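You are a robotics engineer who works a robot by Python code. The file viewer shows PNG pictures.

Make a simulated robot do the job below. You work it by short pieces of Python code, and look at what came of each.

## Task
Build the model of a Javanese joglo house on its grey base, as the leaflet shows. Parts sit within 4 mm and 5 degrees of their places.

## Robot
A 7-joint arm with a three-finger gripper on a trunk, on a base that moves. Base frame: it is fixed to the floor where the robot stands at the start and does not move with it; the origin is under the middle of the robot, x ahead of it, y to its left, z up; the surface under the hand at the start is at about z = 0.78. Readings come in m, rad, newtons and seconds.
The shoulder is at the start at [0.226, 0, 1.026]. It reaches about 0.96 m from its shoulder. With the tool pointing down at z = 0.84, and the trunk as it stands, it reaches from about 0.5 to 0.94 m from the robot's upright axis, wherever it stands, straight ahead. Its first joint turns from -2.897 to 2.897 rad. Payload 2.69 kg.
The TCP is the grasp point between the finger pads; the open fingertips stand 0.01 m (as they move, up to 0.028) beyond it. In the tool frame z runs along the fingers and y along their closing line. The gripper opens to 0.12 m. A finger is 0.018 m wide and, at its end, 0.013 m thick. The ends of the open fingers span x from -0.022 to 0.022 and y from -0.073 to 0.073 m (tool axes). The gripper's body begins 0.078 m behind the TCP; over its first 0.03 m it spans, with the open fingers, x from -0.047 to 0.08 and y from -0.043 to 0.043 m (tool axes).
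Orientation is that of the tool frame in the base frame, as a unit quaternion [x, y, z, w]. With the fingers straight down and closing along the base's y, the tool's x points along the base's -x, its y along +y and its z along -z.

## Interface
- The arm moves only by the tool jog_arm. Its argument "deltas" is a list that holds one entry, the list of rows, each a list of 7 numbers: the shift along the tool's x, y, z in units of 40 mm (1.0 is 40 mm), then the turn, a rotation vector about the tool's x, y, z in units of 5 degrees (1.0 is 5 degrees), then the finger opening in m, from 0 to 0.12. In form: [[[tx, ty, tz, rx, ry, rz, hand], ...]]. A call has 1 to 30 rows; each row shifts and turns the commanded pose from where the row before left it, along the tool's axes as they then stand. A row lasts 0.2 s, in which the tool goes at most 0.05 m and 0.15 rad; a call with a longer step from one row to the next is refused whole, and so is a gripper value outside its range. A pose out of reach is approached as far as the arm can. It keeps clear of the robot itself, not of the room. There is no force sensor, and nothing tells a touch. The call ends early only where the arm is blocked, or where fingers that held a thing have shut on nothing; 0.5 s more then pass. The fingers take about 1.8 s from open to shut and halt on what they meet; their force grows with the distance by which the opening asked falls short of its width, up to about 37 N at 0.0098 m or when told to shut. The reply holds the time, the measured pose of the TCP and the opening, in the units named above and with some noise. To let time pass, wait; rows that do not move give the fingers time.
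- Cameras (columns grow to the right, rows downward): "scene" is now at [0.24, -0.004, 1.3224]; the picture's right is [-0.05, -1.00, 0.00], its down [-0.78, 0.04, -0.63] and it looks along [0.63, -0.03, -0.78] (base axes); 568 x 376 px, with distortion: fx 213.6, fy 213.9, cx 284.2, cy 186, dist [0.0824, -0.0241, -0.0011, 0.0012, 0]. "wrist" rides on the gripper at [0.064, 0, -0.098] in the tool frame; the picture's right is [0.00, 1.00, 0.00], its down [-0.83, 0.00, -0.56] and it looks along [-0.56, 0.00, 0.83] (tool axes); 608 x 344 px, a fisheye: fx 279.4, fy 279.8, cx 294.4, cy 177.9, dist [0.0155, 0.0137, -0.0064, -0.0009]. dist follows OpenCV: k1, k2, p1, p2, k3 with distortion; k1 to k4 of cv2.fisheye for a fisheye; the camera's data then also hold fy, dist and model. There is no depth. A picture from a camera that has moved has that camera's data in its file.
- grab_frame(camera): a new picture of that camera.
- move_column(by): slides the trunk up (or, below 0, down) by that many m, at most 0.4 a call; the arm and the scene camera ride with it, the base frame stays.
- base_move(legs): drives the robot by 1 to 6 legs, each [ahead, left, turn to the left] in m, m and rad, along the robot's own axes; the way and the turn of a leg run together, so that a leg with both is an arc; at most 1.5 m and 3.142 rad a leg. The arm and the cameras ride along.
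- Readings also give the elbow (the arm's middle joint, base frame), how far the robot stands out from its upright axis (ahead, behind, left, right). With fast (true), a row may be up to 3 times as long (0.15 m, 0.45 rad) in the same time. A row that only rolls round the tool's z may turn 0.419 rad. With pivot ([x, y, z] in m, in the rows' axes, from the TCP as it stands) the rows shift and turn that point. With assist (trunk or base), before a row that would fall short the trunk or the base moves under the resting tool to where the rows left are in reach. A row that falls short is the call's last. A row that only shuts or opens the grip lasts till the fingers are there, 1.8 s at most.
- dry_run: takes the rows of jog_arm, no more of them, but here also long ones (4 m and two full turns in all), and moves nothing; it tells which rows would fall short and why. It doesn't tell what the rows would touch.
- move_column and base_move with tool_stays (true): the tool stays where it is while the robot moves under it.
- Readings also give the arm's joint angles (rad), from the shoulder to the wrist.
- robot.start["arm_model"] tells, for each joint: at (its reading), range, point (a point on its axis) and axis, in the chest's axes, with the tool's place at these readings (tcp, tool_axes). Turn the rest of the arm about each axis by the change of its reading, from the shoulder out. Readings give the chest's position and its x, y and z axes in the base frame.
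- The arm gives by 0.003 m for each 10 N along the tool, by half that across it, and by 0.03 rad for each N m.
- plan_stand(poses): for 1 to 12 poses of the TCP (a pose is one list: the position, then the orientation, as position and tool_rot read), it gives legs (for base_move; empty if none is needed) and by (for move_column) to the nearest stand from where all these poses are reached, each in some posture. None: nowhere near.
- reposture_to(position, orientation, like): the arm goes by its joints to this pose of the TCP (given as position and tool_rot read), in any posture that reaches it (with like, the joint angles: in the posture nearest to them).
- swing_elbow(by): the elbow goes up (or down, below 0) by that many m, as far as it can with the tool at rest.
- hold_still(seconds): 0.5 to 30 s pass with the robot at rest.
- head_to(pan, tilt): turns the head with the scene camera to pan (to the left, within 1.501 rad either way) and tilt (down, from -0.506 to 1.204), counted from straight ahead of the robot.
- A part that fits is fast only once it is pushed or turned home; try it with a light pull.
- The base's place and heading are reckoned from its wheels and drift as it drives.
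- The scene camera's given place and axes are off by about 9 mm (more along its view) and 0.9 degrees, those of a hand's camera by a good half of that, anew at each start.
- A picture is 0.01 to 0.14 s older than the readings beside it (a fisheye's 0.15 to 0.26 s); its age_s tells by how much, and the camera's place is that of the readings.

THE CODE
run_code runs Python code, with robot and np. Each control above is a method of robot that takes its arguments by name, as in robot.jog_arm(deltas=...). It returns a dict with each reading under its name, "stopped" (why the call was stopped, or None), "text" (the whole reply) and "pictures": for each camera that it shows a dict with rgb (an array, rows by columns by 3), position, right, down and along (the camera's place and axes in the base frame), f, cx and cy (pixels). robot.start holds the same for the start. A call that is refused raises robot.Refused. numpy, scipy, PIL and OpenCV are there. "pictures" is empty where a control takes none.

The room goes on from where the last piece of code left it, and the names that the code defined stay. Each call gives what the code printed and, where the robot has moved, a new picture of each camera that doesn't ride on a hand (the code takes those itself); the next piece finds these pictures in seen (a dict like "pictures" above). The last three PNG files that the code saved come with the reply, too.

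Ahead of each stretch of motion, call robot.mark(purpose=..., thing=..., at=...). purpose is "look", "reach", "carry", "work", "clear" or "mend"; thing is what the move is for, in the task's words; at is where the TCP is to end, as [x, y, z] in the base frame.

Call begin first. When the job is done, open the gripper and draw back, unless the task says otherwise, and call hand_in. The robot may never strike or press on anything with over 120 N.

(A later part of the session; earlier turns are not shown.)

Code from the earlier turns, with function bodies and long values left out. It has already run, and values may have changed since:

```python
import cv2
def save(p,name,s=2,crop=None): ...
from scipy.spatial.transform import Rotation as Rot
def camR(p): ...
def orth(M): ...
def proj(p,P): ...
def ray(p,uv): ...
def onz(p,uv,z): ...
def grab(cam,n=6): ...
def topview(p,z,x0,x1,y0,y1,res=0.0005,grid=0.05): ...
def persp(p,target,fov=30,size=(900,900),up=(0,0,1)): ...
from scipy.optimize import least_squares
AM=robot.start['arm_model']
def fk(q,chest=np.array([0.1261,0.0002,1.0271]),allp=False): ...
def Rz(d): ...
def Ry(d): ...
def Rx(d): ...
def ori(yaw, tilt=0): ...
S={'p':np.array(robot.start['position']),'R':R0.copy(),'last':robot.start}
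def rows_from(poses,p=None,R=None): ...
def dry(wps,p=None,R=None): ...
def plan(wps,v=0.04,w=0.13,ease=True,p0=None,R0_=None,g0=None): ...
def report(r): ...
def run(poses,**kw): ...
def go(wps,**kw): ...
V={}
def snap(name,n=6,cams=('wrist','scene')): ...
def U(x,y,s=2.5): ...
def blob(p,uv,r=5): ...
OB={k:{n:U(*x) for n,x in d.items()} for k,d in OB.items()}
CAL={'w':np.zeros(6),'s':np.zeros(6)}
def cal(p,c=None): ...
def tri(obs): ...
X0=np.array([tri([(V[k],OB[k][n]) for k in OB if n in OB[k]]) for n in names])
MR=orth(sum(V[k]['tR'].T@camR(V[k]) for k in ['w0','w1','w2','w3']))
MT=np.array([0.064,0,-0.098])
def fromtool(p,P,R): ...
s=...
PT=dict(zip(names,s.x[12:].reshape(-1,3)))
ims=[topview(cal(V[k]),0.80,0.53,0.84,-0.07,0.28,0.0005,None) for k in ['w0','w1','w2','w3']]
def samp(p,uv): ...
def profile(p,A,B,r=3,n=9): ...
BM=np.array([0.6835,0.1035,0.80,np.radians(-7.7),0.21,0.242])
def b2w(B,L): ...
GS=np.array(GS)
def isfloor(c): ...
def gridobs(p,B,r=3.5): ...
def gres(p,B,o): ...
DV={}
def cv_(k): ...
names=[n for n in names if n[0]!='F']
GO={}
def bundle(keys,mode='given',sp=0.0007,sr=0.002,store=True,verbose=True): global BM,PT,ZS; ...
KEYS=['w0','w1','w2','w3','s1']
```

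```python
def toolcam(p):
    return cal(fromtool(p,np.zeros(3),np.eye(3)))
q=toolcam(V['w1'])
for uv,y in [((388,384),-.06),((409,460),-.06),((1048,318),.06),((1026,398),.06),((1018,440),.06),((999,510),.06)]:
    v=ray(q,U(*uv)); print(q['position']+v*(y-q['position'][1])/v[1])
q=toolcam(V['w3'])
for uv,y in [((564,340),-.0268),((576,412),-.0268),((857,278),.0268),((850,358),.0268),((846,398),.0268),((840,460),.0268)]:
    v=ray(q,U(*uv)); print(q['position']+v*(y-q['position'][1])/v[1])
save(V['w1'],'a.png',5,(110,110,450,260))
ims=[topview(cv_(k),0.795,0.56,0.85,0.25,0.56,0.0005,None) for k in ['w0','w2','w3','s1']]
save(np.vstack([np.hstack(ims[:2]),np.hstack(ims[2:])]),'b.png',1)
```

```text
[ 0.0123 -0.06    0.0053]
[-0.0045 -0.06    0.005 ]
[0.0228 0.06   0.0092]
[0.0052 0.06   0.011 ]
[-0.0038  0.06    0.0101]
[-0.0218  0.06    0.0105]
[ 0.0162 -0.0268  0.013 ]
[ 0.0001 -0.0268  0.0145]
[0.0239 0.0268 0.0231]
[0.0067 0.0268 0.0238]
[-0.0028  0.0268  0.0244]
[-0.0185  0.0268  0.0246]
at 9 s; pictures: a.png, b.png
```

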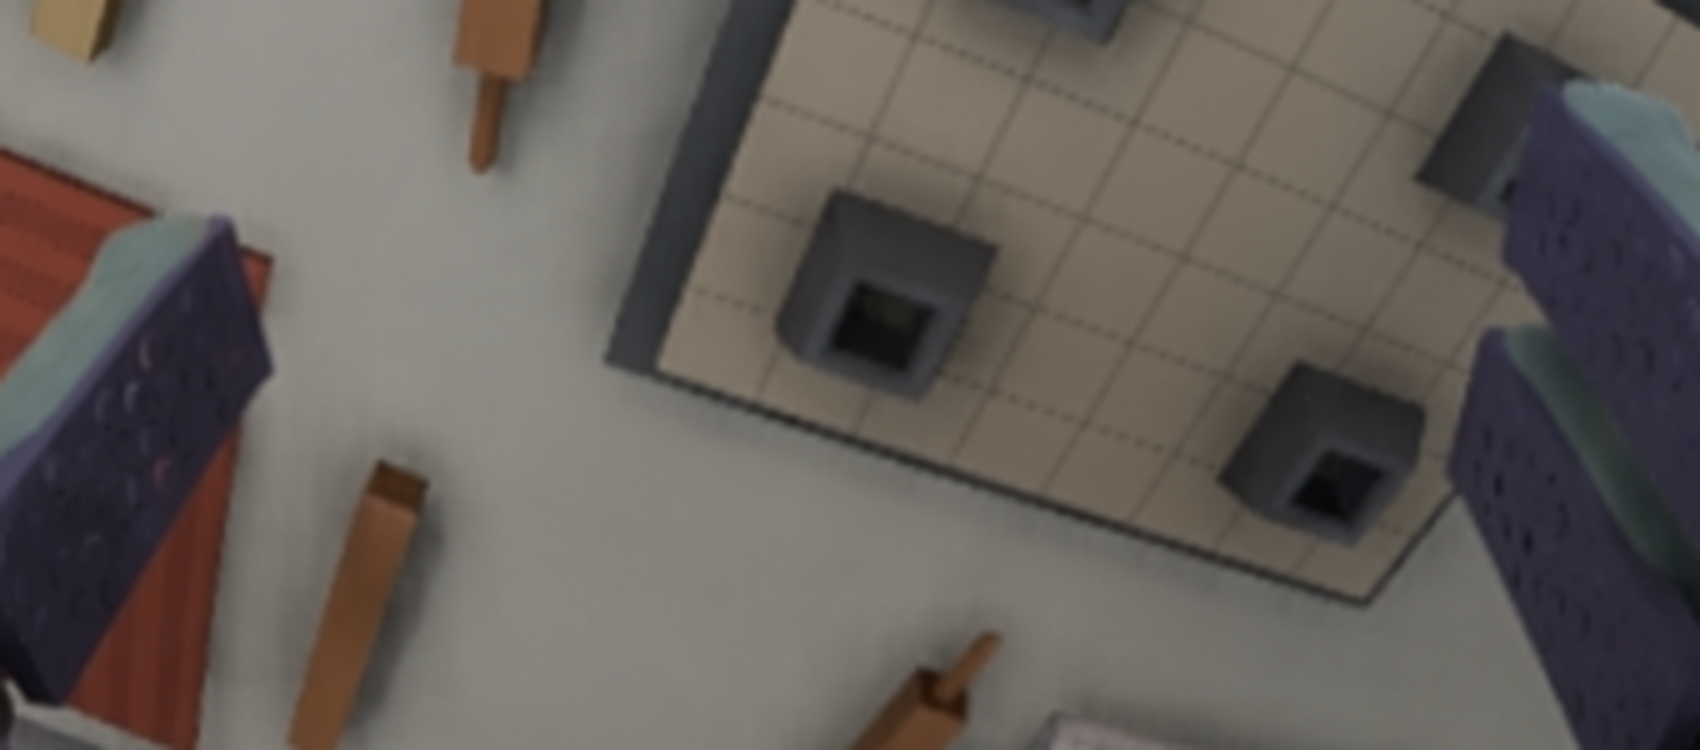

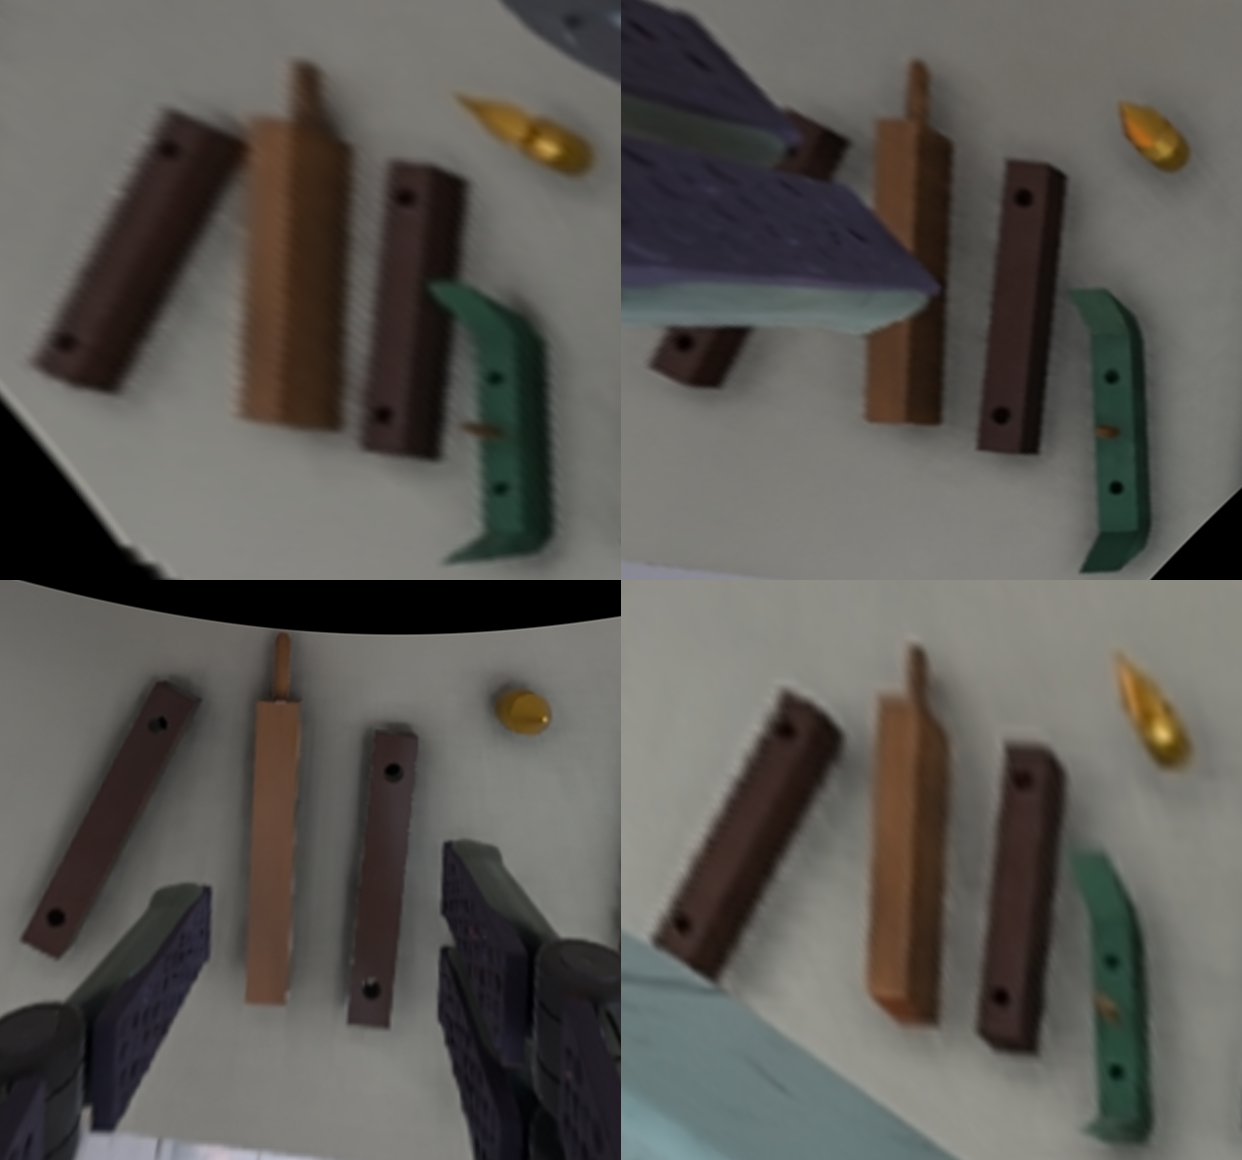

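```python
FP=np.array([(.009,-.0612,.01),(-.009,-.0612,.01),(.022,.0612,.01),(.004,.0612,.01),(-.004,.0612,.01),(-.022,.0612,.01)])
FU=np.array([U(*u) for u in [(388,384),(409,460),(1048,318),(1026,398),(1018,440),(999,510)]])
def toolpose(p,mode):
    if mode=='cmd': return p['cp'],p['cR']
    if mode=='read': return p['tp'],p['tR']
    if mode=='fk': return fk(p['q'],np.array([0.1254,0.0007,1.0269]))
    if mode=='given': R=orth(camR(p))@MR.T; return p['position']-R@MT,R
    L=[toolpose(p,m) for m in ['read','given']]; return np.mean([l[0] for l in L],0),orth(sum(l[1] for l in L))
def bundle(keys,mode='given',sp=0.0007,sr=0.002,store=True,verbose=True):
    global BM,PT,ZS
    W={k:(V[k] if mode=='given' or k[0]=='s' else fromtool(V[k],*toolpose(V[k],mode))) for k in keys}
    nk=len(keys); zi=np.array(['LDRG'.index(n[0]) for n in names]); T0=fromtool(V['w1'],np.zeros(3),np.eye(3))
    def res(x):
        B=x[12:18];D=x[22:22+6*nk].reshape(-1,6);X=np.c_[x[22+6*nk:].reshape(-1,2),x[18:22][zi]];o=[(proj(cal(T0,x[:6]),FP)-FU).ravel()/2.5,(B[4:]-[.21,.24])/0.0002]
        for j,k in enumerate(keys):
            q=cal(cal(W[k],x[:6] if k[0]=='w' else x[6:12]),D[j])
            ii=[i for i,n in enumerate(names) if n in OB.get(k,{})]
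            if ii: o.append(((proj(q,X[ii])-np.array([OB[k][names[i]] for i in ii]))/0.4).ravel())
            if len(GO[k]): o.append(gres(q,B,GO[k])/0.15)
            o.append(D[j]/np.array([sp]*3+[sr]*3)*(1 if k[0]=='w' else 10))
        return np.r_[np.concatenate(o),x[:3]/0.003,x[3:6]/0.006,x[6:9]/0.007,x[9:12]/0.012]
    s=least_squares(res,np.r_[CAL['w'],CAL['s'],BM,ZS,np.zeros(6*nk),np.array([PT[n][:2] for n in names]).ravel()],x_scale=0.001,loss='soft_l1',f_scale=2)
    x=s.x; sd=np.sqrt(np.diag(np.linalg.inv(s.jac.T@s.jac)))
    print(mode,'cost',round(s.cost,1),'w',x[:6],'s',x[6:12],'\n  B',x[12:18],np.degrees(x[15]).round(2),'z',x[18:22])
    if verbose:
        print('  sd',sd[:6],sd[12:18])
        for j,k in enumerate(keys): print('  ',k,len(GO[k]),(x[22+6*j:28+6*j]*1000).round(1))
    if store:
        CAL['w'],CAL['s'],BM,ZS=x[:6],x[6:12],x[12:18],x[18:22]
        for j,k in enumerate(keys): DV[k]=x[22+6*j:28+6*j]
        PT=dict(zip(names,np.c_[x[22+6*nk:].reshape(-1,2),ZS[zi]]))
def isfloor(c): return c[0]>35 and 1.02<c[0]/c[1]<1.22 and 1.08<c[0]/c[2]<1.55
for k in KEYS: GO[k]=gridobs(cv_(k),BM,1.5)
bundle(KEYS)
FACES=[(0,3,2,1),(4,5,6,7),(0,1,5,4),(1,2,6,5),(2,3,7,6),(3,0,4,7)]
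def frus(lx,ly,z0,z1,tx=None,ty=None):
    tx=lx if tx is None else tx; ty=ly if ty is None else ty
    sq=[(-.5,-.5),(.5,-.5),(.5,.5),(-.5,.5)]
    return np.array([(a*lx,b*ly,z0) for a,b in sq]+[(a*tx,b*ty,z1) for a,b in sq])
def vis_edges(p,Vx):
    E={}
    for f in FACES:
        n=np.cross(Vx[f[1]]-Vx[f[0]],Vx[f[2]]-Vx[f[1]]); fr=n@(p['position']-Vx[f[0]])>0
        for i in range(4): E.setdefault(tuple(sorted((f[i],f[(i+1)%4]))),[]).append(fr)
    return [(e,sum(v)) for e,v in E.items() if any(v)]
COL={'post':lambda c:c[0]>1.22*c[1] and c[0]>1.45*c[2] and c[1]>1.08*c[2],
     'light':lambda c:c[0]>1.32*c[2] and c[1]>1.18*c[2] and c[0]<1.36*c[1],
     'dark':lambda c:c[0]>1.12*c[1] and c[0]<100 and c[0]>1.08*c[2] and c[1]<1.25*c[2],
     'red':lambda c:c[0]>1.55*c[1],
     'green':lambda c:c[1]>1.35*c[0],
     'grey':lambda c:c[2]>0.97*c[0] and c[0]<90}
def edgeobs(p,Vx,col,r=3,step=7,skip=None,outer=None):
    out=[];cen=proj(p,Vx.mean(0))
    for (a,b),nf in vis_edges(p,Vx):
        if nf==2: continue
        L=np.linalg.norm(proj(p,Vx[a])-proj(p,Vx[b]))
        if L<4: continue
        L=min(L,400);m=1.5/L;n=max(1,int((L-3)/step));ts=np.linspace(m,1-m,n+1)
        for t0,t1 in zip(ts[:-1],ts[1:]):
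            A=Vx[a]+(Vx[b]-Vx[a])*t0;B=Vx[a]+(Vx[b]-Vx[a])*t1
            pr=profile(p,A,B,r+2,9)
            if pr is None: continue
            c,nr,ds,v=pr
            if skip and skip(c,(A+B)/2,(a,b)): continue
            M=(A+B)/2
            if nr@(proj(p,M+(Vx.mean(0)-M)*0.02)-c)>0: nr=-nr;v=v[::-1]
            g=np.linalg.norm(v[20:-12]-v[12:-20],axis=1)
            best=None
            for i in range(1,len(g)-1):
                if g[i]>=g[i-1] and g[i]>g[i+1] and g[i]>4 and COL[col](v[i+2]) and (outer(v[i+32]) if outer else not COL[col](v[i+32])) and (best is None or g[i]>g[best]): best=i
            if best is None: continue
            i=best; ci,co=v[i+3],v[i+29]; f=np.clip((v[i+3:i+30]-co)@(ci-co)/((ci-co)@(ci-co)),0,1)
            d=ds[i+3]+(f.sum()-.5)*0.125
            out.append([a,b,(t0+t1)/2,*(c+d*nr),*nr])
    return np.array(out).reshape(-1,7)
def eres(p,Vx,o):
    a=o[:,0].astype(int);b=o[:,1].astype(int)
    return ((proj(p,Vx[a]+(Vx[b]-Vx[a])*o[:,2:3])-o[:,3:5])*o[:,5:7]).sum(1)
def fitpoly(model,x0,sig,views,col,rs=(4,2,1.5),verbose=True,**kw):
    x=np.array(x0,float);x0=x.copy();sig=np.array(sig,float)
    for r in rs:
        O=[edgeobs(p,model(x),col,r if p['model']=='fisheye' else min(r,2),**kw) for p in views]
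        s=least_squares(lambda x:np.r_[np.concatenate([eres(p,model(x),o)/0.25 for p,o in zip(views,O) if len(o)]+[[]]),np.tile((x-x0)/sig/3,9)],x,x_scale=np.minimum(sig,0.01),loss='soft_l1' if r>2 else 'cauchy',f_scale=1.5);x=s.x
    sd=np.sqrt(np.diag(np.linalg.pinv(s.jac.T@s.jac)))
    if verbose: print('fit',x,'sd',sd,[(len(o),np.median(abs(eres(p,model(x),o))).round(2).item()) if len(o) else 0 for p,o in zip(views,O)])
    fitpoly.O=O
    return x
def overlay(p,polys,s=4,crop=None,obs=None,pts=None,m=15):
    H,Wd=p['rgb'].shape[:2]
    if crop is None:
        uv=proj(p,np.vstack(polys));crop=(max(0,int(uv[:,0].min()-m)),max(0,int(uv[:,1].min()-m)),min(Wd,int(uv[:,0].max()+m)),min(H,int(uv[:,1].max()+m)))
    im=cv2.resize(p['rgb'][crop[1]:crop[3],crop[0]:crop[2]],None,fx=s,fy=s,interpolation=cv2.INTER_CUBIC)
    im=np.clip(im*(230/max(np.percentile(im,99),60)),0,255).astype(np.uint8)
    T=lambda uv:np.round(((uv-crop[:2]+.5)*s-.5)*16).astype(np.int32)
    for Vx in polys:
        for (a,b),nf in vis_edges(p,Vx):
            cv2.polylines(im,[T(proj(p,Vx[a]+(Vx[b]-Vx[a])*np.linspace(0,1,20)[:,None]))],False,(0,255,255),1,cv2.LINE_AA,4)
    if obs is not None:
        for u in T(obs[:,3:5]): cv2.circle(im,tuple(int(x) for x in u),32,(255,255,0),-1,cv2.LINE_AA,4)
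    if pts is not None:
        for u in T(proj(p,np.array(pts))): cv2.circle(im,tuple(int(x) for x in u),20,(0,255,0),-1,cv2.LINE_AA,4)
    return im
def hcat(ims):
    h=max(i.shape[0] for i in ims); return np.hstack([np.pad(i,((0,h-i.shape[0]),(0,4),(0,0))) for i in ims])
def lying(x): return frus(x[4],x[5],0,x[6])@Rz(np.degrees(x[3])).T+x[:3]
OBJ={}
sg=[.01,.01,.01,.1,.01,.003,.005]
for n,x0,ks,col in [('P4',[.7135,.423,.776,-.035,.15,.02,.02],['w3','w2','w0','s3'],'post'),('P1',[.619,-.089,.776,-.04,.15,.02,.02],['w1','w0','w3','s3'],'post'),
   ('DA',[.70,.368,.777,-.1,.146,.02,.012],['w3','w2','s3'],'dark'),('LA',[.617,-.197,.777,-.29,.2,.02,.012],['w0','w1','s3'],'light'),
   ('P2',[.917,-.133,.776,-.2,.15,.02,.02],['w1','w0','w2','s3'],'post')]:
    vs=[cv_(k) for k in ks]; print(n,end=' '); OBJ[n]=fitpoly(lying,x0,sg,vs,col)
    if n in('P4','P1','P2'): save(hcat([overlay(p,[lying(OBJ[n])],4,obs=o) for p,o in zip(vs,fitpoly.O)]),n+'.png',1)
```

```text
given cost 65.0 w [ 0.0058 -0.0022 -0.0029  0.0009 -0.0029  0.0054] s [ 0.0096  0.0085  0.016   0.0046  0.0055 -0.002 ] 
  B [ 0.6786  0.1024  0.8063 -0.138   0.21    0.24  ] -7.91 z [0.7922 0.7909 0.8175 0.7888]
  sd [0.0004 0.0005 0.0008 0.0014 0.0018 0.0021] [0.0005 0.0005 0.0009 0.0023 0.0002 0.0002]
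   w0 47 [ 0.4  0.9 -0.  -0.9  1.2 -0.2]
   w1 63 [-0.4 -1.  -0.9  0.2 -1.5  0. ]
   w2 23 [ 0.2  0.   0.5 -0.4  0.3 -1. ]
   w3 57 [ 0.  -0.2  0.1  1.5 -0.5  1.7]
   s1 47 [ 0.  0.  0.  0.  0. -0.]
P4 fit [ 0.7143  0.4238  0.7763 -0.0396  0.1502  0.0182  0.0214] sd [0.0002 0.0001 0.0002 0.0011 0.0005 0.0002 0.0003] [(40, 0.08), (24, 0.09), (17, 0.28), (14, 0.15)]
P1 fit [ 0.6158 -0.0869  0.7784 -0.0362  0.1496  0.0203  0.0195] sd [0.0002 0.0001 0.0002 0.0012 0.0003 0.0001 0.0003] [(32, 0.1), (29, 0.04), (26, 0.04), (13, 0.15)]
DA fit [ 0.6978  0.3674  0.7785 -0.0997  0.1477  0.0209  0.0139] sd [0.0002 0.0001 0.0002 0.0012 0.0003 0.0001 0.0003] [(41, 0.11), (31, 0.03), (12, 0.05)]
LA fit [ 0.616  -0.1947  0.7752 -0.2887  0.1961  0.0181  0.0218] sd [0.0003 0.0001 0.0004 0.0009 0.0006 0.0002 0.0007] [(38, 0.04), (36, 0.05), (17, 0.72)]
P2 fit [ 0.9238 -0.1275  0.777  -0.2277  0.1486  0.0198  0.0213] sd [0.0004 0.0001 0.0004 0.0021 0.0008 0.0003 0.0006] [(16, 0.16), (18, 0.16), (22, 0.07), (10, 0.13)]
at 9 s; pictures: P4.png, P1.png, P2.png
```

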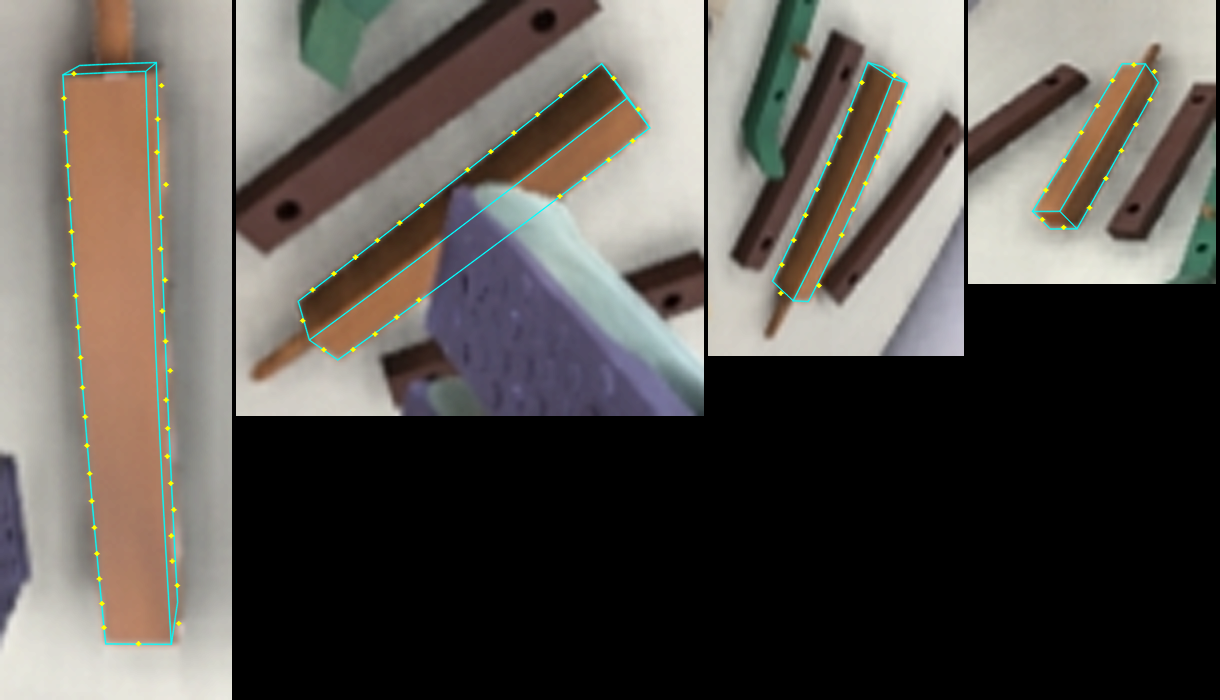

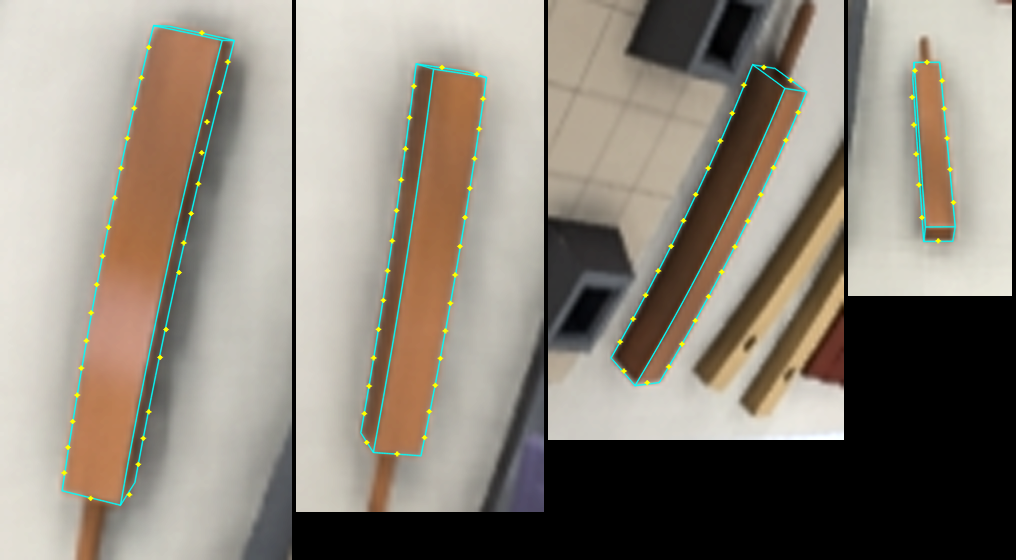

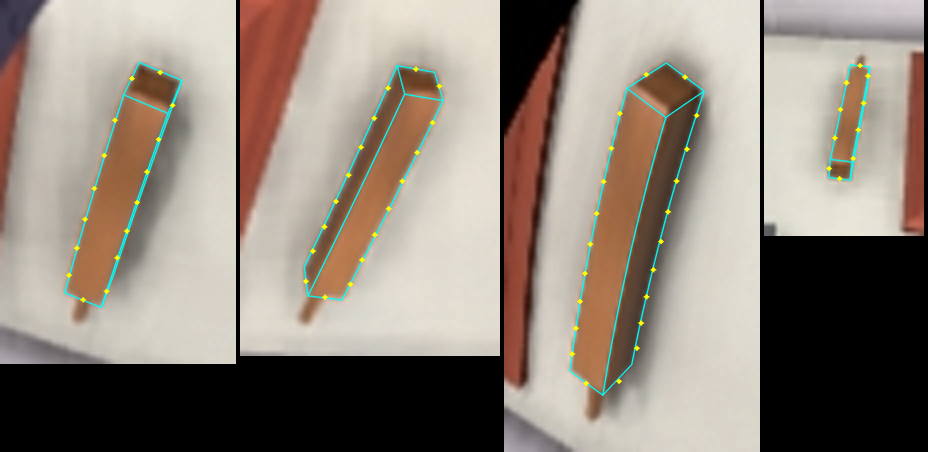

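```python
ZT=0.778
sg=[.01,.01,.0002,.1,.0002,.0001,.0001]
for n,x0,ks in [('P4',[.7143,.423,ZT,-.04,.15,.02,.02],['w3','w2']),('P1',[.616,-.087,ZT,-.036,.15,.02,.02],['w1','w0','w3']),('P2',[.923,-.1275,ZT,-.227,.15,.02,.02],['w1','w0','w2'])]:
    OBJ[n]=fitpoly(lying,x0,sg,[cv_(k) for k in ks],'post')
a=onz(cv_('w2'),U(290,410),ZT+.02);b=onz(cv_('w2'),U(382,284),ZT+.02);print(a,b)
OBJ['P3']=fitpoly(lying,[*((a+b)/2)[:2],ZT,np.arctan2(*(b-a)[1::-1]),.15,.02,.02],sg,[cv_(k) for k in ['w1','w2','s3']],'post')
ims=[]
for sx,sy,ks in [(1,1,['w2','w3','w1']),(1,-1,['w1','w3']),(-1,1,['w3','w0']),(-1,-1,['w1','w3','w0'])]:
    m=lambda x:b2w(BM,frus(x[2],x[2],0,x[4],x[3],x[3])+[x[0],x[1],0])
    vs=[cv_(k) for k in ks]
    x=fitpoly(m,[sx*.055,sy*.07,.047,.034,.024],[.003]*5,vs,'grey',outer=isfloor)
    if sx*sy==1: ims.append(hcat([overlay(p,[m(x),b2w(BM,frus(.022,.022,x[4]-.0001,x[4])+[x[0],x[1],0])],7,obs=o,m=5) for p,o in zip(vs,fitpoly.O)]))
save(ims[0],'a.png',1);save(ims[1],'b.png',1)
print(tri([(cv_('w3'),U(626,5)),(cv_('w2'),U(917,436))]))
```

```text
fit [ 0.7141  0.4231  0.7778 -0.0402  0.15    0.0198  0.0199] sd [0.0002 0.0001 0.0001 0.0012 0.0002 0.0001 0.0001] [(37, 0.11), (24, 0.06)]
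fit [ 0.6158 -0.0869  0.7781 -0.0361  0.1499  0.02    0.02  ] sd [0.0001 0.0001 0.0001 0.0012 0.0002 0.0001 0.0001] [(33, 0.1), (29, 0.03), (26, 0.05)]
fit [ 0.9238 -0.1276  0.7779 -0.2276  0.15    0.02    0.02  ] sd [0.0003 0.0001 0.0002 0.0022 0.0002 0.0001 0.0001] [(18, 0.16), (18, 0.1), (22, 0.15)]
[1.0352 0.0518 0.798 ] [0.8929 0.0883 0.798 ]
fit [0.9655 0.07   0.7779 2.8814 0.1499 0.0198 0.02  ] sd [0.0006 0.0002 0.0002 0.0023 0.0002 0.0001 0.0001] [(18, 0.07), (19, 0.21), (10, 0.08)]
fit [0.0551 0.0702 0.0481 0.0336 0.0223] sd [0.0003 0.0003 0.0005 0.0014 0.0008] [(19, 0.03), (8, 0.06), (10, 0.1)]
fit [ 0.0541 -0.068   0.0466  0.0288  0.0272] sd [0.0003 0.0002 0.0004 0.0011 0.0007] [(8, 0.13), (3, 0.12)]
fit [-0.0548  0.07    0.0473  0.0349  0.0216] sd [0.0003 0.0003 0.0008 0.0016 0.0009] [(6, 0.07), (7, 0.06)]
fit [-0.0553 -0.0692  0.0473  0.038   0.0183] sd [0.0002 0.0003 0.0005 0.0008 0.0006] [(13, 0.05), (1, 0.02), (7, 0.12)]
[0.8236 0.4182 0.7884]
at 9 s; pictures: a.png, b.png
```

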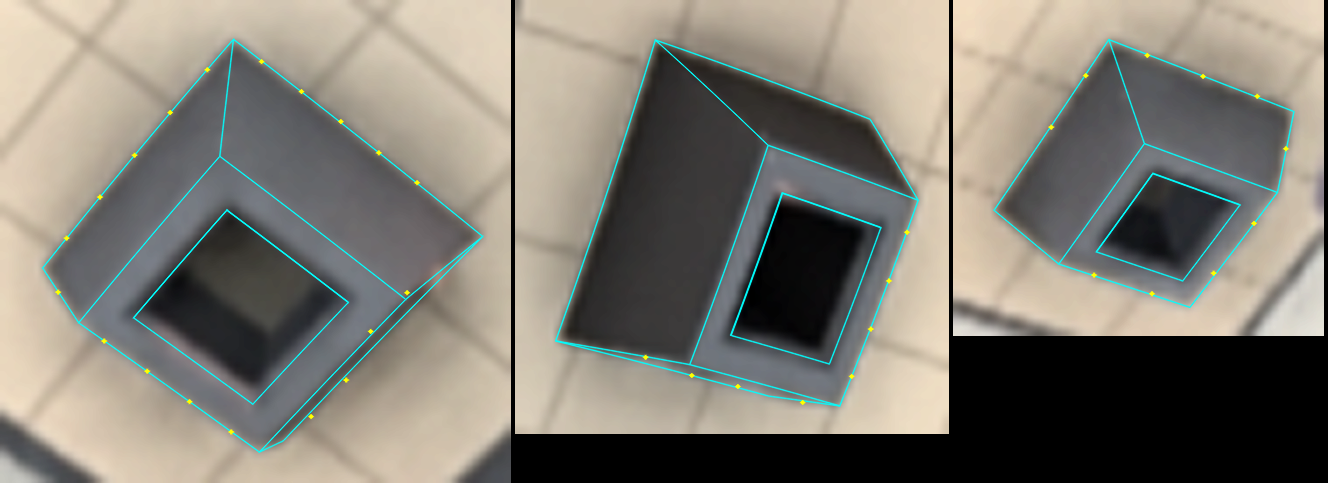

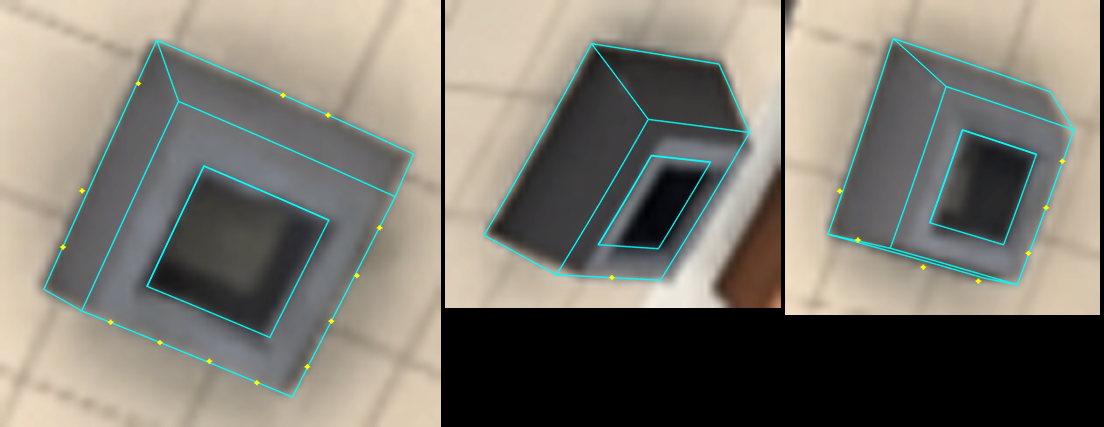

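```python
RG=np.array(AM['range'])
def ik(P,R,q0,chest=np.array([0.1254,0.0007,1.0269]),q2=None):
    def res(q):
        p,r=fk(q,chest); m=np.minimum(q-RG[:,0],RG[:,1]-q)
        return np.r_[(p-P)*1000,Rot.from_matrix(r.T@R).as_rotvec()*300,np.maximum(0.5-m,0)*2,(q-q0)*0.1]
    s=least_squares(res,np.clip(q0,RG[:,0]+1e-3,RG[:,1]-1e-3),bounds=(RG[:,0],RG[:,1]))
    return s.x,np.linalg.norm(s.fun[:6]).round(2)
def sock(sx,sy,z=0): return b2w(BM,[sx*.055,sy*.07,z])
qn=np.array(S['last']['joint angles'])
for n,ds,ts,q0 in [('P4',[.035],[0,-15],qn),('P1',[.035],[0,-15],qn),('P2',[-.01,0,.01,.02,.035],[0,10],qn),('P3',[.035,.05],[0,-15,-25],np.array(AM['at'])+[0,0,0,0,0,0,1])]:
    x=OBJ[n];yaw=np.degrees(x[3])+180
    for d in ds:
        for t in ts:
            R=ori(yaw,t);P=x[:3]+Rz(np.degrees(x[3]))@[d,0,.01]-R[:,2]*.02
            q,e=ik(P,R,q0);print(n,d,t,q.round(2),e)
for sx,sy in [(1,-1),(-1,-1),(1,1),(-1,1)]:
    for yaw in [82,172]:
        R=ori(yaw,85);q,e=ik(sock(sx,sy,.11)-R[:,2]*.02,R,qn);print(sx,sy,yaw,R[:,2].round(2),q.round(2),e,fk(q,allp=True)[2][3])
```

```text
P4 0.035 0 [-1.15  1.67  1.71  0.95  1.41  1.51  0.25] 0.0
P4 0.035 -15 [-0.74  1.65  2.09  0.27  1.18  1.74  0.55] 0.11
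P1 0.035 0 [-0.82  1.67  1.59  2.05  1.49  1.51 -1.19] 0.0
P1 0.035 -15 [-0.72  1.72  1.67  1.81  1.22  1.57 -1.03] 0.0
P2 -0.01 0 [-0.16  1.67  1.77  0.7   1.35  1.52 -0.3 ] 0.0
P2 -0.01 10 [-0.36  1.59  1.57  1.07  1.63  1.43 -0.49] 0.0
P2 0 0 [-0.1   1.67  1.82  0.58  1.3   1.52 -0.23] 0.0
P2 0 10 [-0.32  1.59  1.57  1.    1.63  1.42 -0.46] 0.0
P2 0.01 0 [ 0.    1.67  1.95  0.38  1.18  1.52 -0.13] 0.02
P2 0.01 10 [-0.28  1.59  1.58  0.92  1.62  1.42 -0.42] 0.0
P2 0.02 0 [ 0.09  1.62  1.83  0.2   1.31  1.56 -0.05] 5.38
P2 0.02 10 [-0.24  1.59  1.58  0.84  1.61  1.42 -0.38] 0.0
P2 0.035 0 [ 0.09  1.61  1.74  0.2   1.4   1.54 -0.05] 17.17
P2 0.035 10 [-0.17  1.59  1.58  0.7   1.6   1.41 -0.31] 0.0
P3 0.035 0 [-0.54  1.6   1.59  0.89  1.57  1.54  3.  ] 29.47
P3 0.035 -15 [-0.7   1.6   1.6   1.11  1.57  1.3   2.99] 0.01
P3 0.035 -25 [-0.83  1.65  1.69  1.32  1.57  1.05  2.88] 0.01
P3 0.05 0 [-0.57  1.6   1.58  0.93  1.57  1.56  3.  ] 21.96
P3 0.05 -15 [-0.75  1.61  1.6   1.19  1.57  1.3   2.96] 0.01
P3 0.05 -25 [-0.87  1.66  1.7   1.39  1.58  1.04  2.86] 0.01
1 -1 82 [-0.14 -0.99 -0.09] [-1.16  1.35  1.53  1.34  0.31  1.53  1.58] 0.0 [0.3994 0.3082 0.95  ]
1 -1 172 [ 0.99 -0.14 -0.09] [-2.15  0.14  1.95  2.57  2.73  1.03  0.11] 3.58 [0.2331 0.0496 0.6688]
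-1 -1 82 [-0.14 -0.99 -0.09] [-1.48  1.21  1.48  1.72  0.44  1.52  1.43] 0.0 [0.2931 0.333  0.9022]
-1 -1 172 [ 0.99 -0.14 -0.09] [-2.26  0.9   2.07  2.57  2.64  0.33 -0.3 ] 79.32 [0.0761 0.23   0.7914]
1 1 82 [-0.14 -0.99 -0.09] [-1.01  1.53  1.81  0.74  0.03  1.96  1.82] 0.01 [0.4474 0.2853 1.0026]
1 1 172 [ 0.99 -0.14 -0.09] [-1.88  0.57  1.43  2.35  2.29  0.79  0.06] 0.0 [0.1992 0.1985 0.7258]
-1 1 82 [-0.14 -0.99 -0.09] [-1.37  1.61  1.87  1.25  0.03  1.82  1.88] 0.01 [0.3303 0.3466 1.0308]
-1 1 172 [ 0.99 -0.14 -0.09] [-2.37  0.94  1.76  2.54  2.06  0.5   0.03] 0.01 [0.0448 0.2256 0.81  ]
at 9 s; pictures: none, as the robot has not moved
```

```python
def truetool(k):
    p=cv_(k); T=toolcam(V['w1']); R=camR(p)@camR(T).T; return p['position']-R@T['position'],R
def offs(k):
    P,R=truetool(k); return P-V[k]['cp'],R@V[k]['cR'].T
def deg(R): return np.degrees(Rot.from_matrix(R).as_rotvec()).round(2)
for k in ['w0','w1','w2','w3']: print(k,offs(k)[0]*1000,deg(offs(k)[1]))
x=OBJ['P4'];R=ori(np.degrees(x[3])+180);G=x[:3]+Rz(np.degrees(x[3]))@[.035,0,0];G[2]=ZT+0.031;G-=offs('w3')[0]
print(G)
robot.mark(purpose='reach',thing='left post',at=list(G))
r=go([(G+[0,0,.05],R,.046),(G,R,.046,0.02)])
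p=snap('4');print(offs('w4')[0]*1000,deg(offs('w4')[1]))
save(overlay(cv_('w4'),[lying(OBJ['P4']),lying(OBJ['DA'])],2.5,crop=(0,0,608,344)),'a.png',1)
```

```text
w0 [-1.2574 -0.6636 -1.8062] [ 0.05 -0.08  0.03]
w1 [-2.7564 -2.2385 -2.6523] [-0.15 -0.04 -0.1 ]
w2 [-1.451  -0.5412 -0.4667] [-0.2   0.07  0.13]
w3 [-0.5292 -1.4828 -0.7666] [-0.07  0.06  0.26]
[0.7496 0.4232 0.8098]
t 10.5 stopped None pos [0.7498 0.423  0.8095] err mm [ 0.1961 -0.1706 -0.2666] rot err deg [-0.23  0.12  0.24] grip 0.0456
   q [-1.148, 1.607, 1.585, 0.935, 1.531, 1.585, 0.25] elbow [0.4041, 0.3137, 1.0414] chest [0.1254, 0.0007, 1.0269] base [-0.0, 0.0012, -0.001]
[-1.8019  0.6898 -2.1808] [-0.11  0.08  0.29]
at 10 s; pictures: scene, a.png
```

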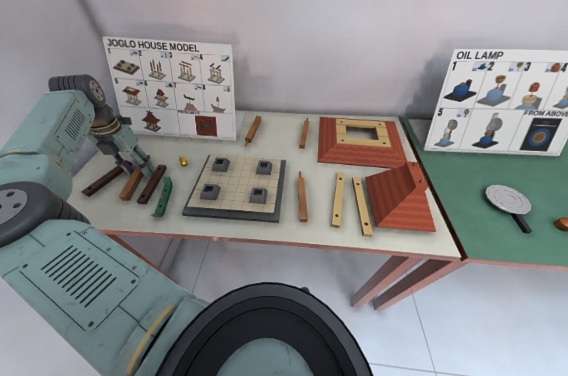

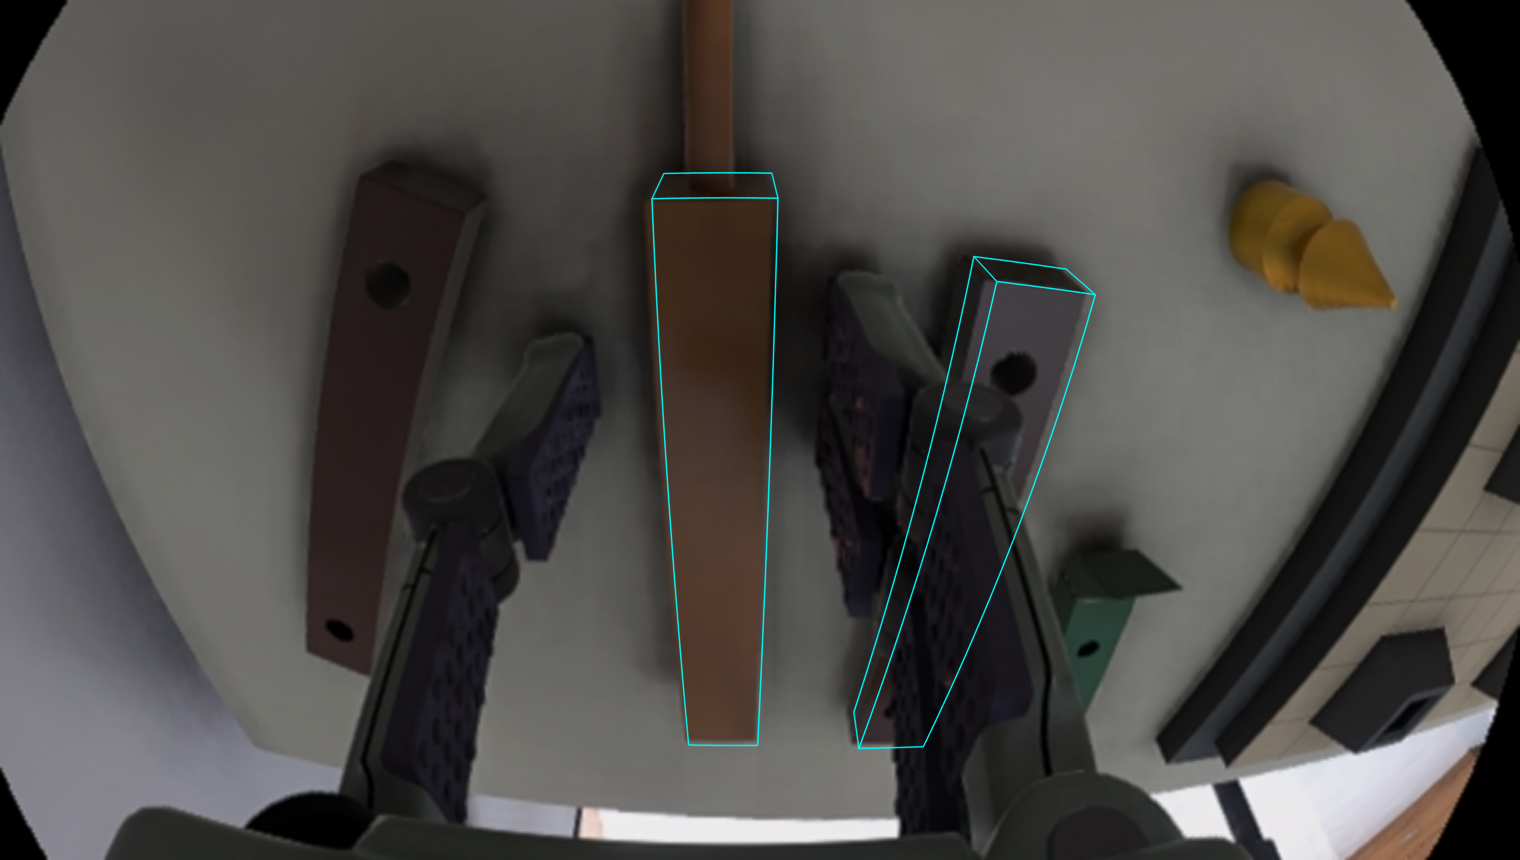

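```python
def inhand(x,dims=(.15,.02,.02)): return frus(dims[0],dims[1],-dims[2]/2,dims[2]/2)@Rot.from_rotvec(x[3:6]).as_matrix().T+x[:3]
h4=fitpoly(inhand,[-.035,0,.021,0,0,0],[.005,.005,.005,.005,.01,.03],[toolcam(V['w4'])],'post')
def grip(g): return run([(S['p'],S['R'],g)])
r=grip(0.0)
snap('5',cams=('wrist',))
h5=fitpoly(inhand,h4,[.005,.005,.005,.005,.02,.03],[toolcam(V['w5'])],'post')
YB=np.degrees(BM[3])
Rp=ori(YB+90,90)
bot=h5[:3]+Rot.from_rotvec(h5[3:]).apply([-.075,0,0])
T=sock(1,-1,.022+.012)-Rp@bot+[.001,.001,.001];print(T)
if 0.015<r['gripper_width']<0.023:
    robot.mark(purpose='carry',thing='post to far right socket',at=list(T-[0,0,.034]))
    wp=[(S['p']+[0,0,.05],S['R'],0),((.735,.25,.975),ori(110,62),0),(T+[0,0.03,.018],Rp,0),(T,Rp,0,.02)]
    print(dry([w[:3] for w in wp])['text'])
    r=go(wp); p=snap('6'); save(p,'a.png',2.5)
```

```text
fit [-0.0317  0.001   0.0197  0.0003  0.0064  0.0033] sd [0.0007 0.0001 0.0002 0.0049 0.0043 0.0005] [(63, 0.08)]
t 11.6 stopped None pos [0.7499 0.4229 0.8093] err mm [ 0.2961 -0.2706 -0.4666] rot err deg [-0.23  0.12  0.24] grip 0.0201
   q [-1.148, 1.607, 1.585, 0.935, 1.531, 1.585, 0.25] elbow [0.4067, 0.3138, 1.0377] chest [0.1254, 0.0007, 1.0269] base [-0.0, 0.0012, -0.001]
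fit [-0.032   0.      0.0187  0.0003  0.0022 -0.0018] sd [0.0001 0.0001 0.0002 0.0049 0.0026 0.0005] [(58, 0.09)]
[0.7272 0.0452 0.9484]
every row is in reach
t 16.4 stopped None pos [0.7273 0.0458 0.948 ] err mm [ 0.1182  0.6479 -0.3506] rot err deg [-0.06 -0.05 -0.18] grip 0.0201
   q [-1.038, 1.014, 1.004, 1.347, 0.668, 1.688, 1.236] elbow [0.4094, 0.2562, 0.8549] chest [0.1255, 0.0007, 1.0269] base [-0.0, 0.0012, -0.001]
at 16 s; pictures: scene, a.png
```

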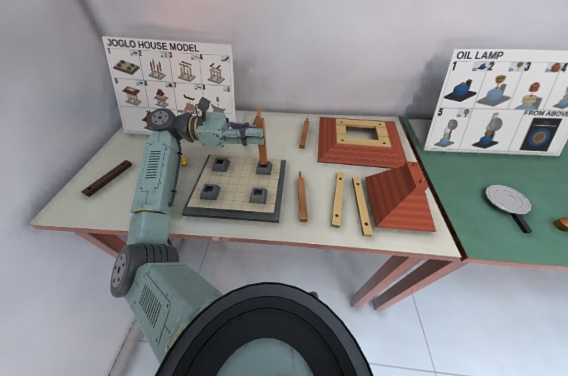

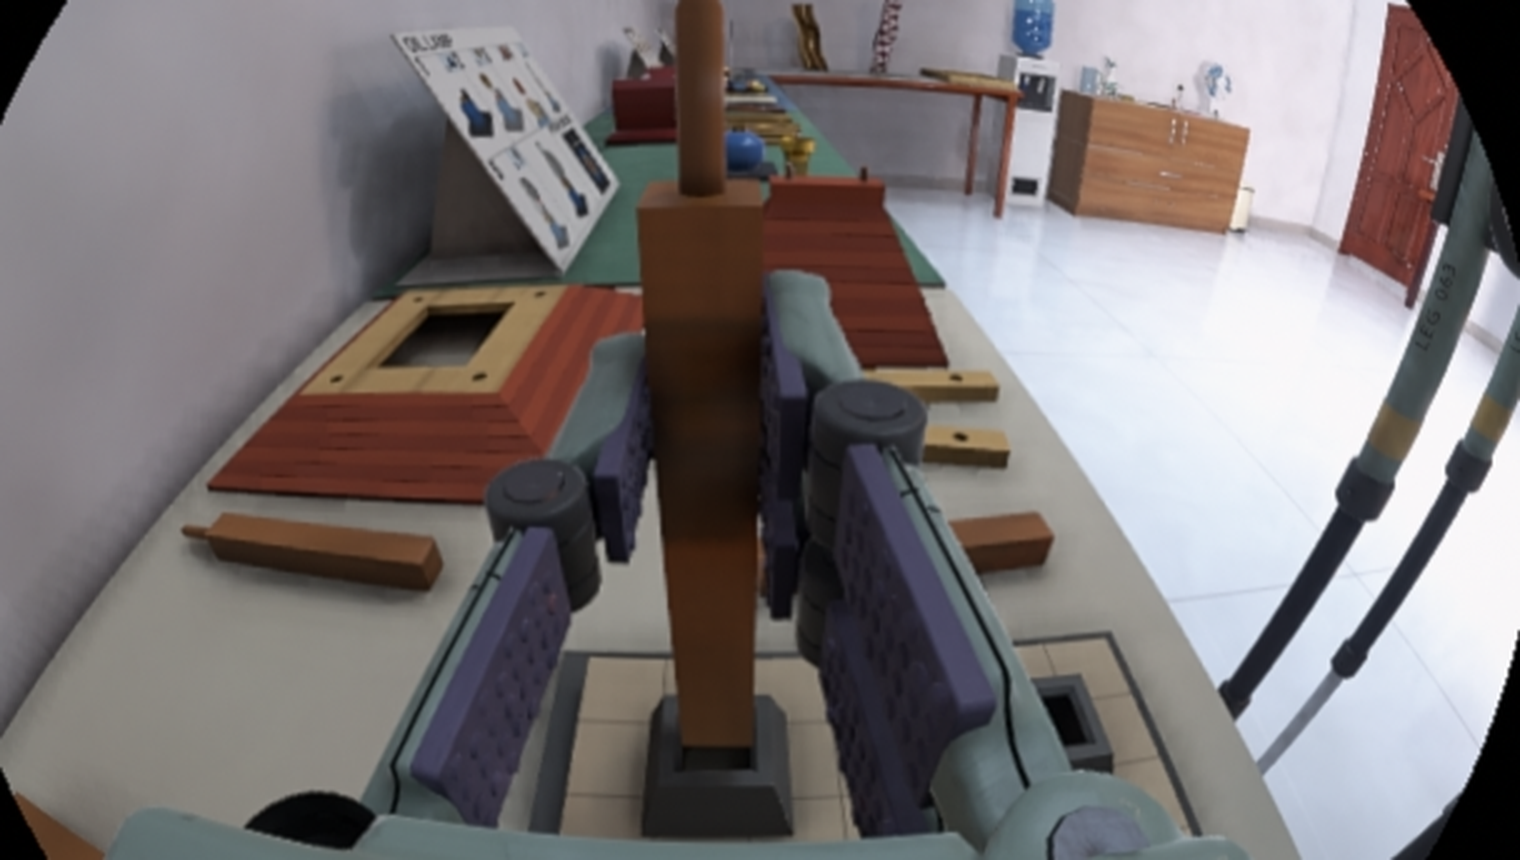

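```python
def elbow(by):
    r=robot.swing_elbow(by=by); S['last']=r; report(r); return r
r=elbow(0.10)
p=snap('7')
def locate(k,B=None,rs=(3,1.5),extra=None,sp=0.0012,sr=0.002):
    B=BM if B is None else B
    DV[k]=np.zeros(6)
    for r_ in rs:
        GO[k]=gridobs(cv_(k),B,r_)
        polys=[b2w(B,frus(.048,.048,0,.022,.034,.034)+[a*.055,b*.07,0]) for a in(-1,1) for b in(-1,1)]
        EO=[edgeobs(cv_(k),v,'grey',r_,outer=isfloor) for v in polys]
        if extra:
            for v,c in extra: polys.append(v);EO.append(edgeobs(cv_(k),v,c,r_,step=14))
        def res(d):
            q=cal(cal(V[k]),d)
            return np.r_[gres(q,B,GO[k])/.15,np.concatenate([eres(q,v,o)/.3 for v,o in zip(polys,EO) if len(o)]+[[]]),np.tile(d/np.array([sp]*3+[sr]*3)/3,9)]
        s=least_squares(res,DV[k],x_scale=.001,loss='soft_l1',f_scale=1.5);DV[k]=s.x
    print(k,'n',len(GO[k]),[len(o) for o in EO],'d',(s.x*1000).round(1),'med',np.median(abs(s.fun[:-54])).round(2),'offs',offs(k)[0]*1000,deg(offs(k)[1]))
def w2b(P): return (np.asarray(P)-BM[:3])@Rz(np.degrees(BM[3]))
def postcheck(k,h,sx,sy,refit=True):
    locate(k)
    if refit: h=fitpoly(inhand,h,[.001,.001,.001,.005,.01,.01],[toolcam(V[k])],'post',rs=(2,1.5))
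    P,R=truetool(k);Rh=Rot.from_rotvec(h[3:]).as_matrix();bot=P+R@(h[:3]+Rh@[-.075,0,0]);ax=R@Rh[:,0];fz=R@Rh[:,2]
    e=bot-sock(sx,sy)
    print('bottom-socket mm',e*1000,'axis',ax,'yaw err',((np.degrees(np.arctan2(fz[1],fz[0])-BM[3])+45)%90-45).round(2))
    Vx=inhand(h)@R.T+P; hole=b2w(BM,frus(.022,.022,.0219,.022)+[sx*.055,sy*.07,0])
    c=proj(cv_(k),bot).astype(int)
    save(hcat([overlay(cv_(k),[Vx,hole],7,crop=(c[0]-45,c[1]-55,c[0]+45,min(344,c[1]+45))),overlay(cv_('s'+k[1:]),[Vx,hole],9)]),'a.png',1)
    return h,e,ax
postcheck('w6',h5,1,-1)
h,e,ax=postcheck('w7',h5,1,-1)
```

```text
t 17.5 stopped None pos [0.7262 0.0443 0.9489] err mm [-0.9818 -0.8521  0.5494] rot err deg [-0.07 -0.17 -0.29] grip 0.0201
   q [-1.157, 1.337, 1.485, 1.347, 0.248, 1.536, 1.545] elbow [0.3987, 0.3075, 0.9467] chest [0.1264, 0.0012, 1.0281] base [-0.0, 0.0012, -0.001]
w6 n 5 [7, 0, 6, 0] d [ 0.9  0.2 -1.4 -0.6  1.2 -0.2] med 0.37 offs [-2.2281  0.0019 -0.2239] [-0.09 -0.13 -0.29]
fit [-0.0332 -0.0001  0.0197  0.0008 -0.0038 -0.0009] sd [0.0001 0.0001 0.0002 0.0049 0.0032 0.0006] [(55, 0.13)]
bottom-socket mm [-1.0033  0.2778 33.5955] axis [-0.0019 -0.0024  1.    ] yaw err -0.24
w7 n 5 [7, 0, 6, 0] d [ 1.   0.9  1.2 -0.2  0.7 -1. ] med 0.27 offs [-2.4993 -1.5371 -1.6807] [-0.1  -0.15 -0.15]
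fit [-0.0331 -0.0001  0.0197  0.0007 -0.0036 -0.0007] sd [0.0001 0.0001 0.0003 0.005  0.0048 0.0008] [(52, 0.16)]
bottom-socket mm [-1.1644 -1.2915 32.3035] axis [-0.0024 -0.0019  1.    ] yaw err -0.12
at 18 s; pictures: scene, a.png
```

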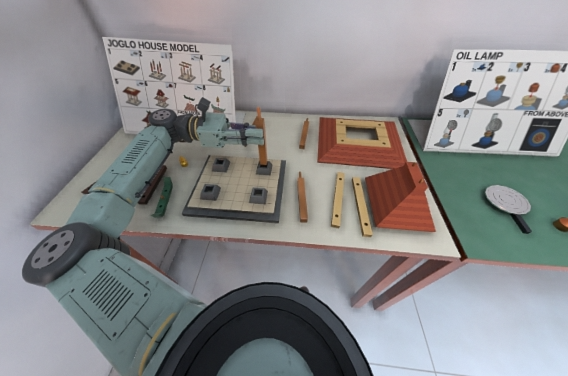

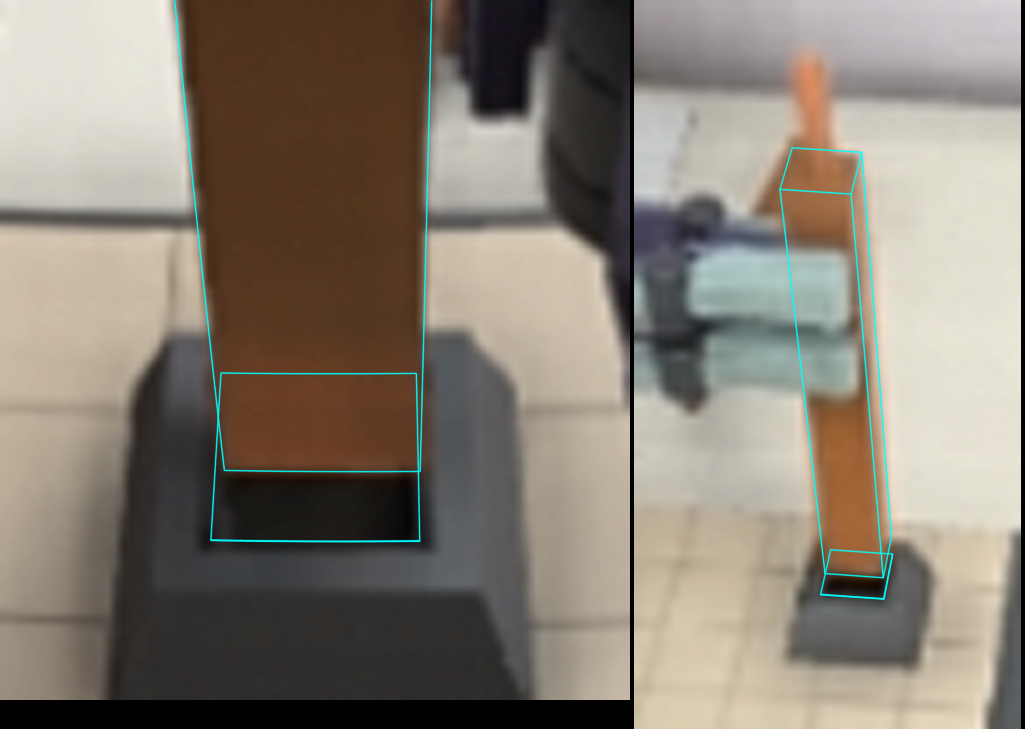

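```python
P=S['p']+[.0011,.001,0]
r=go([(P-[0,0,.006],S['R'],0,.008),(P-[0,0,.018],S['R'],0,.005)],ease=False)
snap('8');h,e,ax=postcheck('w8',h,1,-1,refit=False)
save(V['w8'],'b.png',2)
```

```text
t 18.7 stopped None pos [0.7271 0.0468 0.9299] err mm [-1.1818  0.6479 -0.4506] rot err deg [-0.01 -0.11 -0.35] grip 0.0201
   q [-1.154, 1.321, 1.511, 1.328, 0.257, 1.546, 1.578] elbow [0.3995, 0.3006, 0.9393] chest [0.1265, 0.0012, 1.0278] base [-0.0, 0.0012, -0.001]
w8 n 8 [8, 0, 6, 0] d [-0.9 -0.2  1.3  0.1 -0.7  0.9] med 0.23 offs [-2.9286 -1.2489 -1.7506] [-0.05 -0.17 -0.32]
bottom-socket mm [-0.4966  0.1    14.2151] axis [-0.0029 -0.0028  1.    ] yaw err -0.28
at 19 s; pictures: scene, a.png, b.png
```

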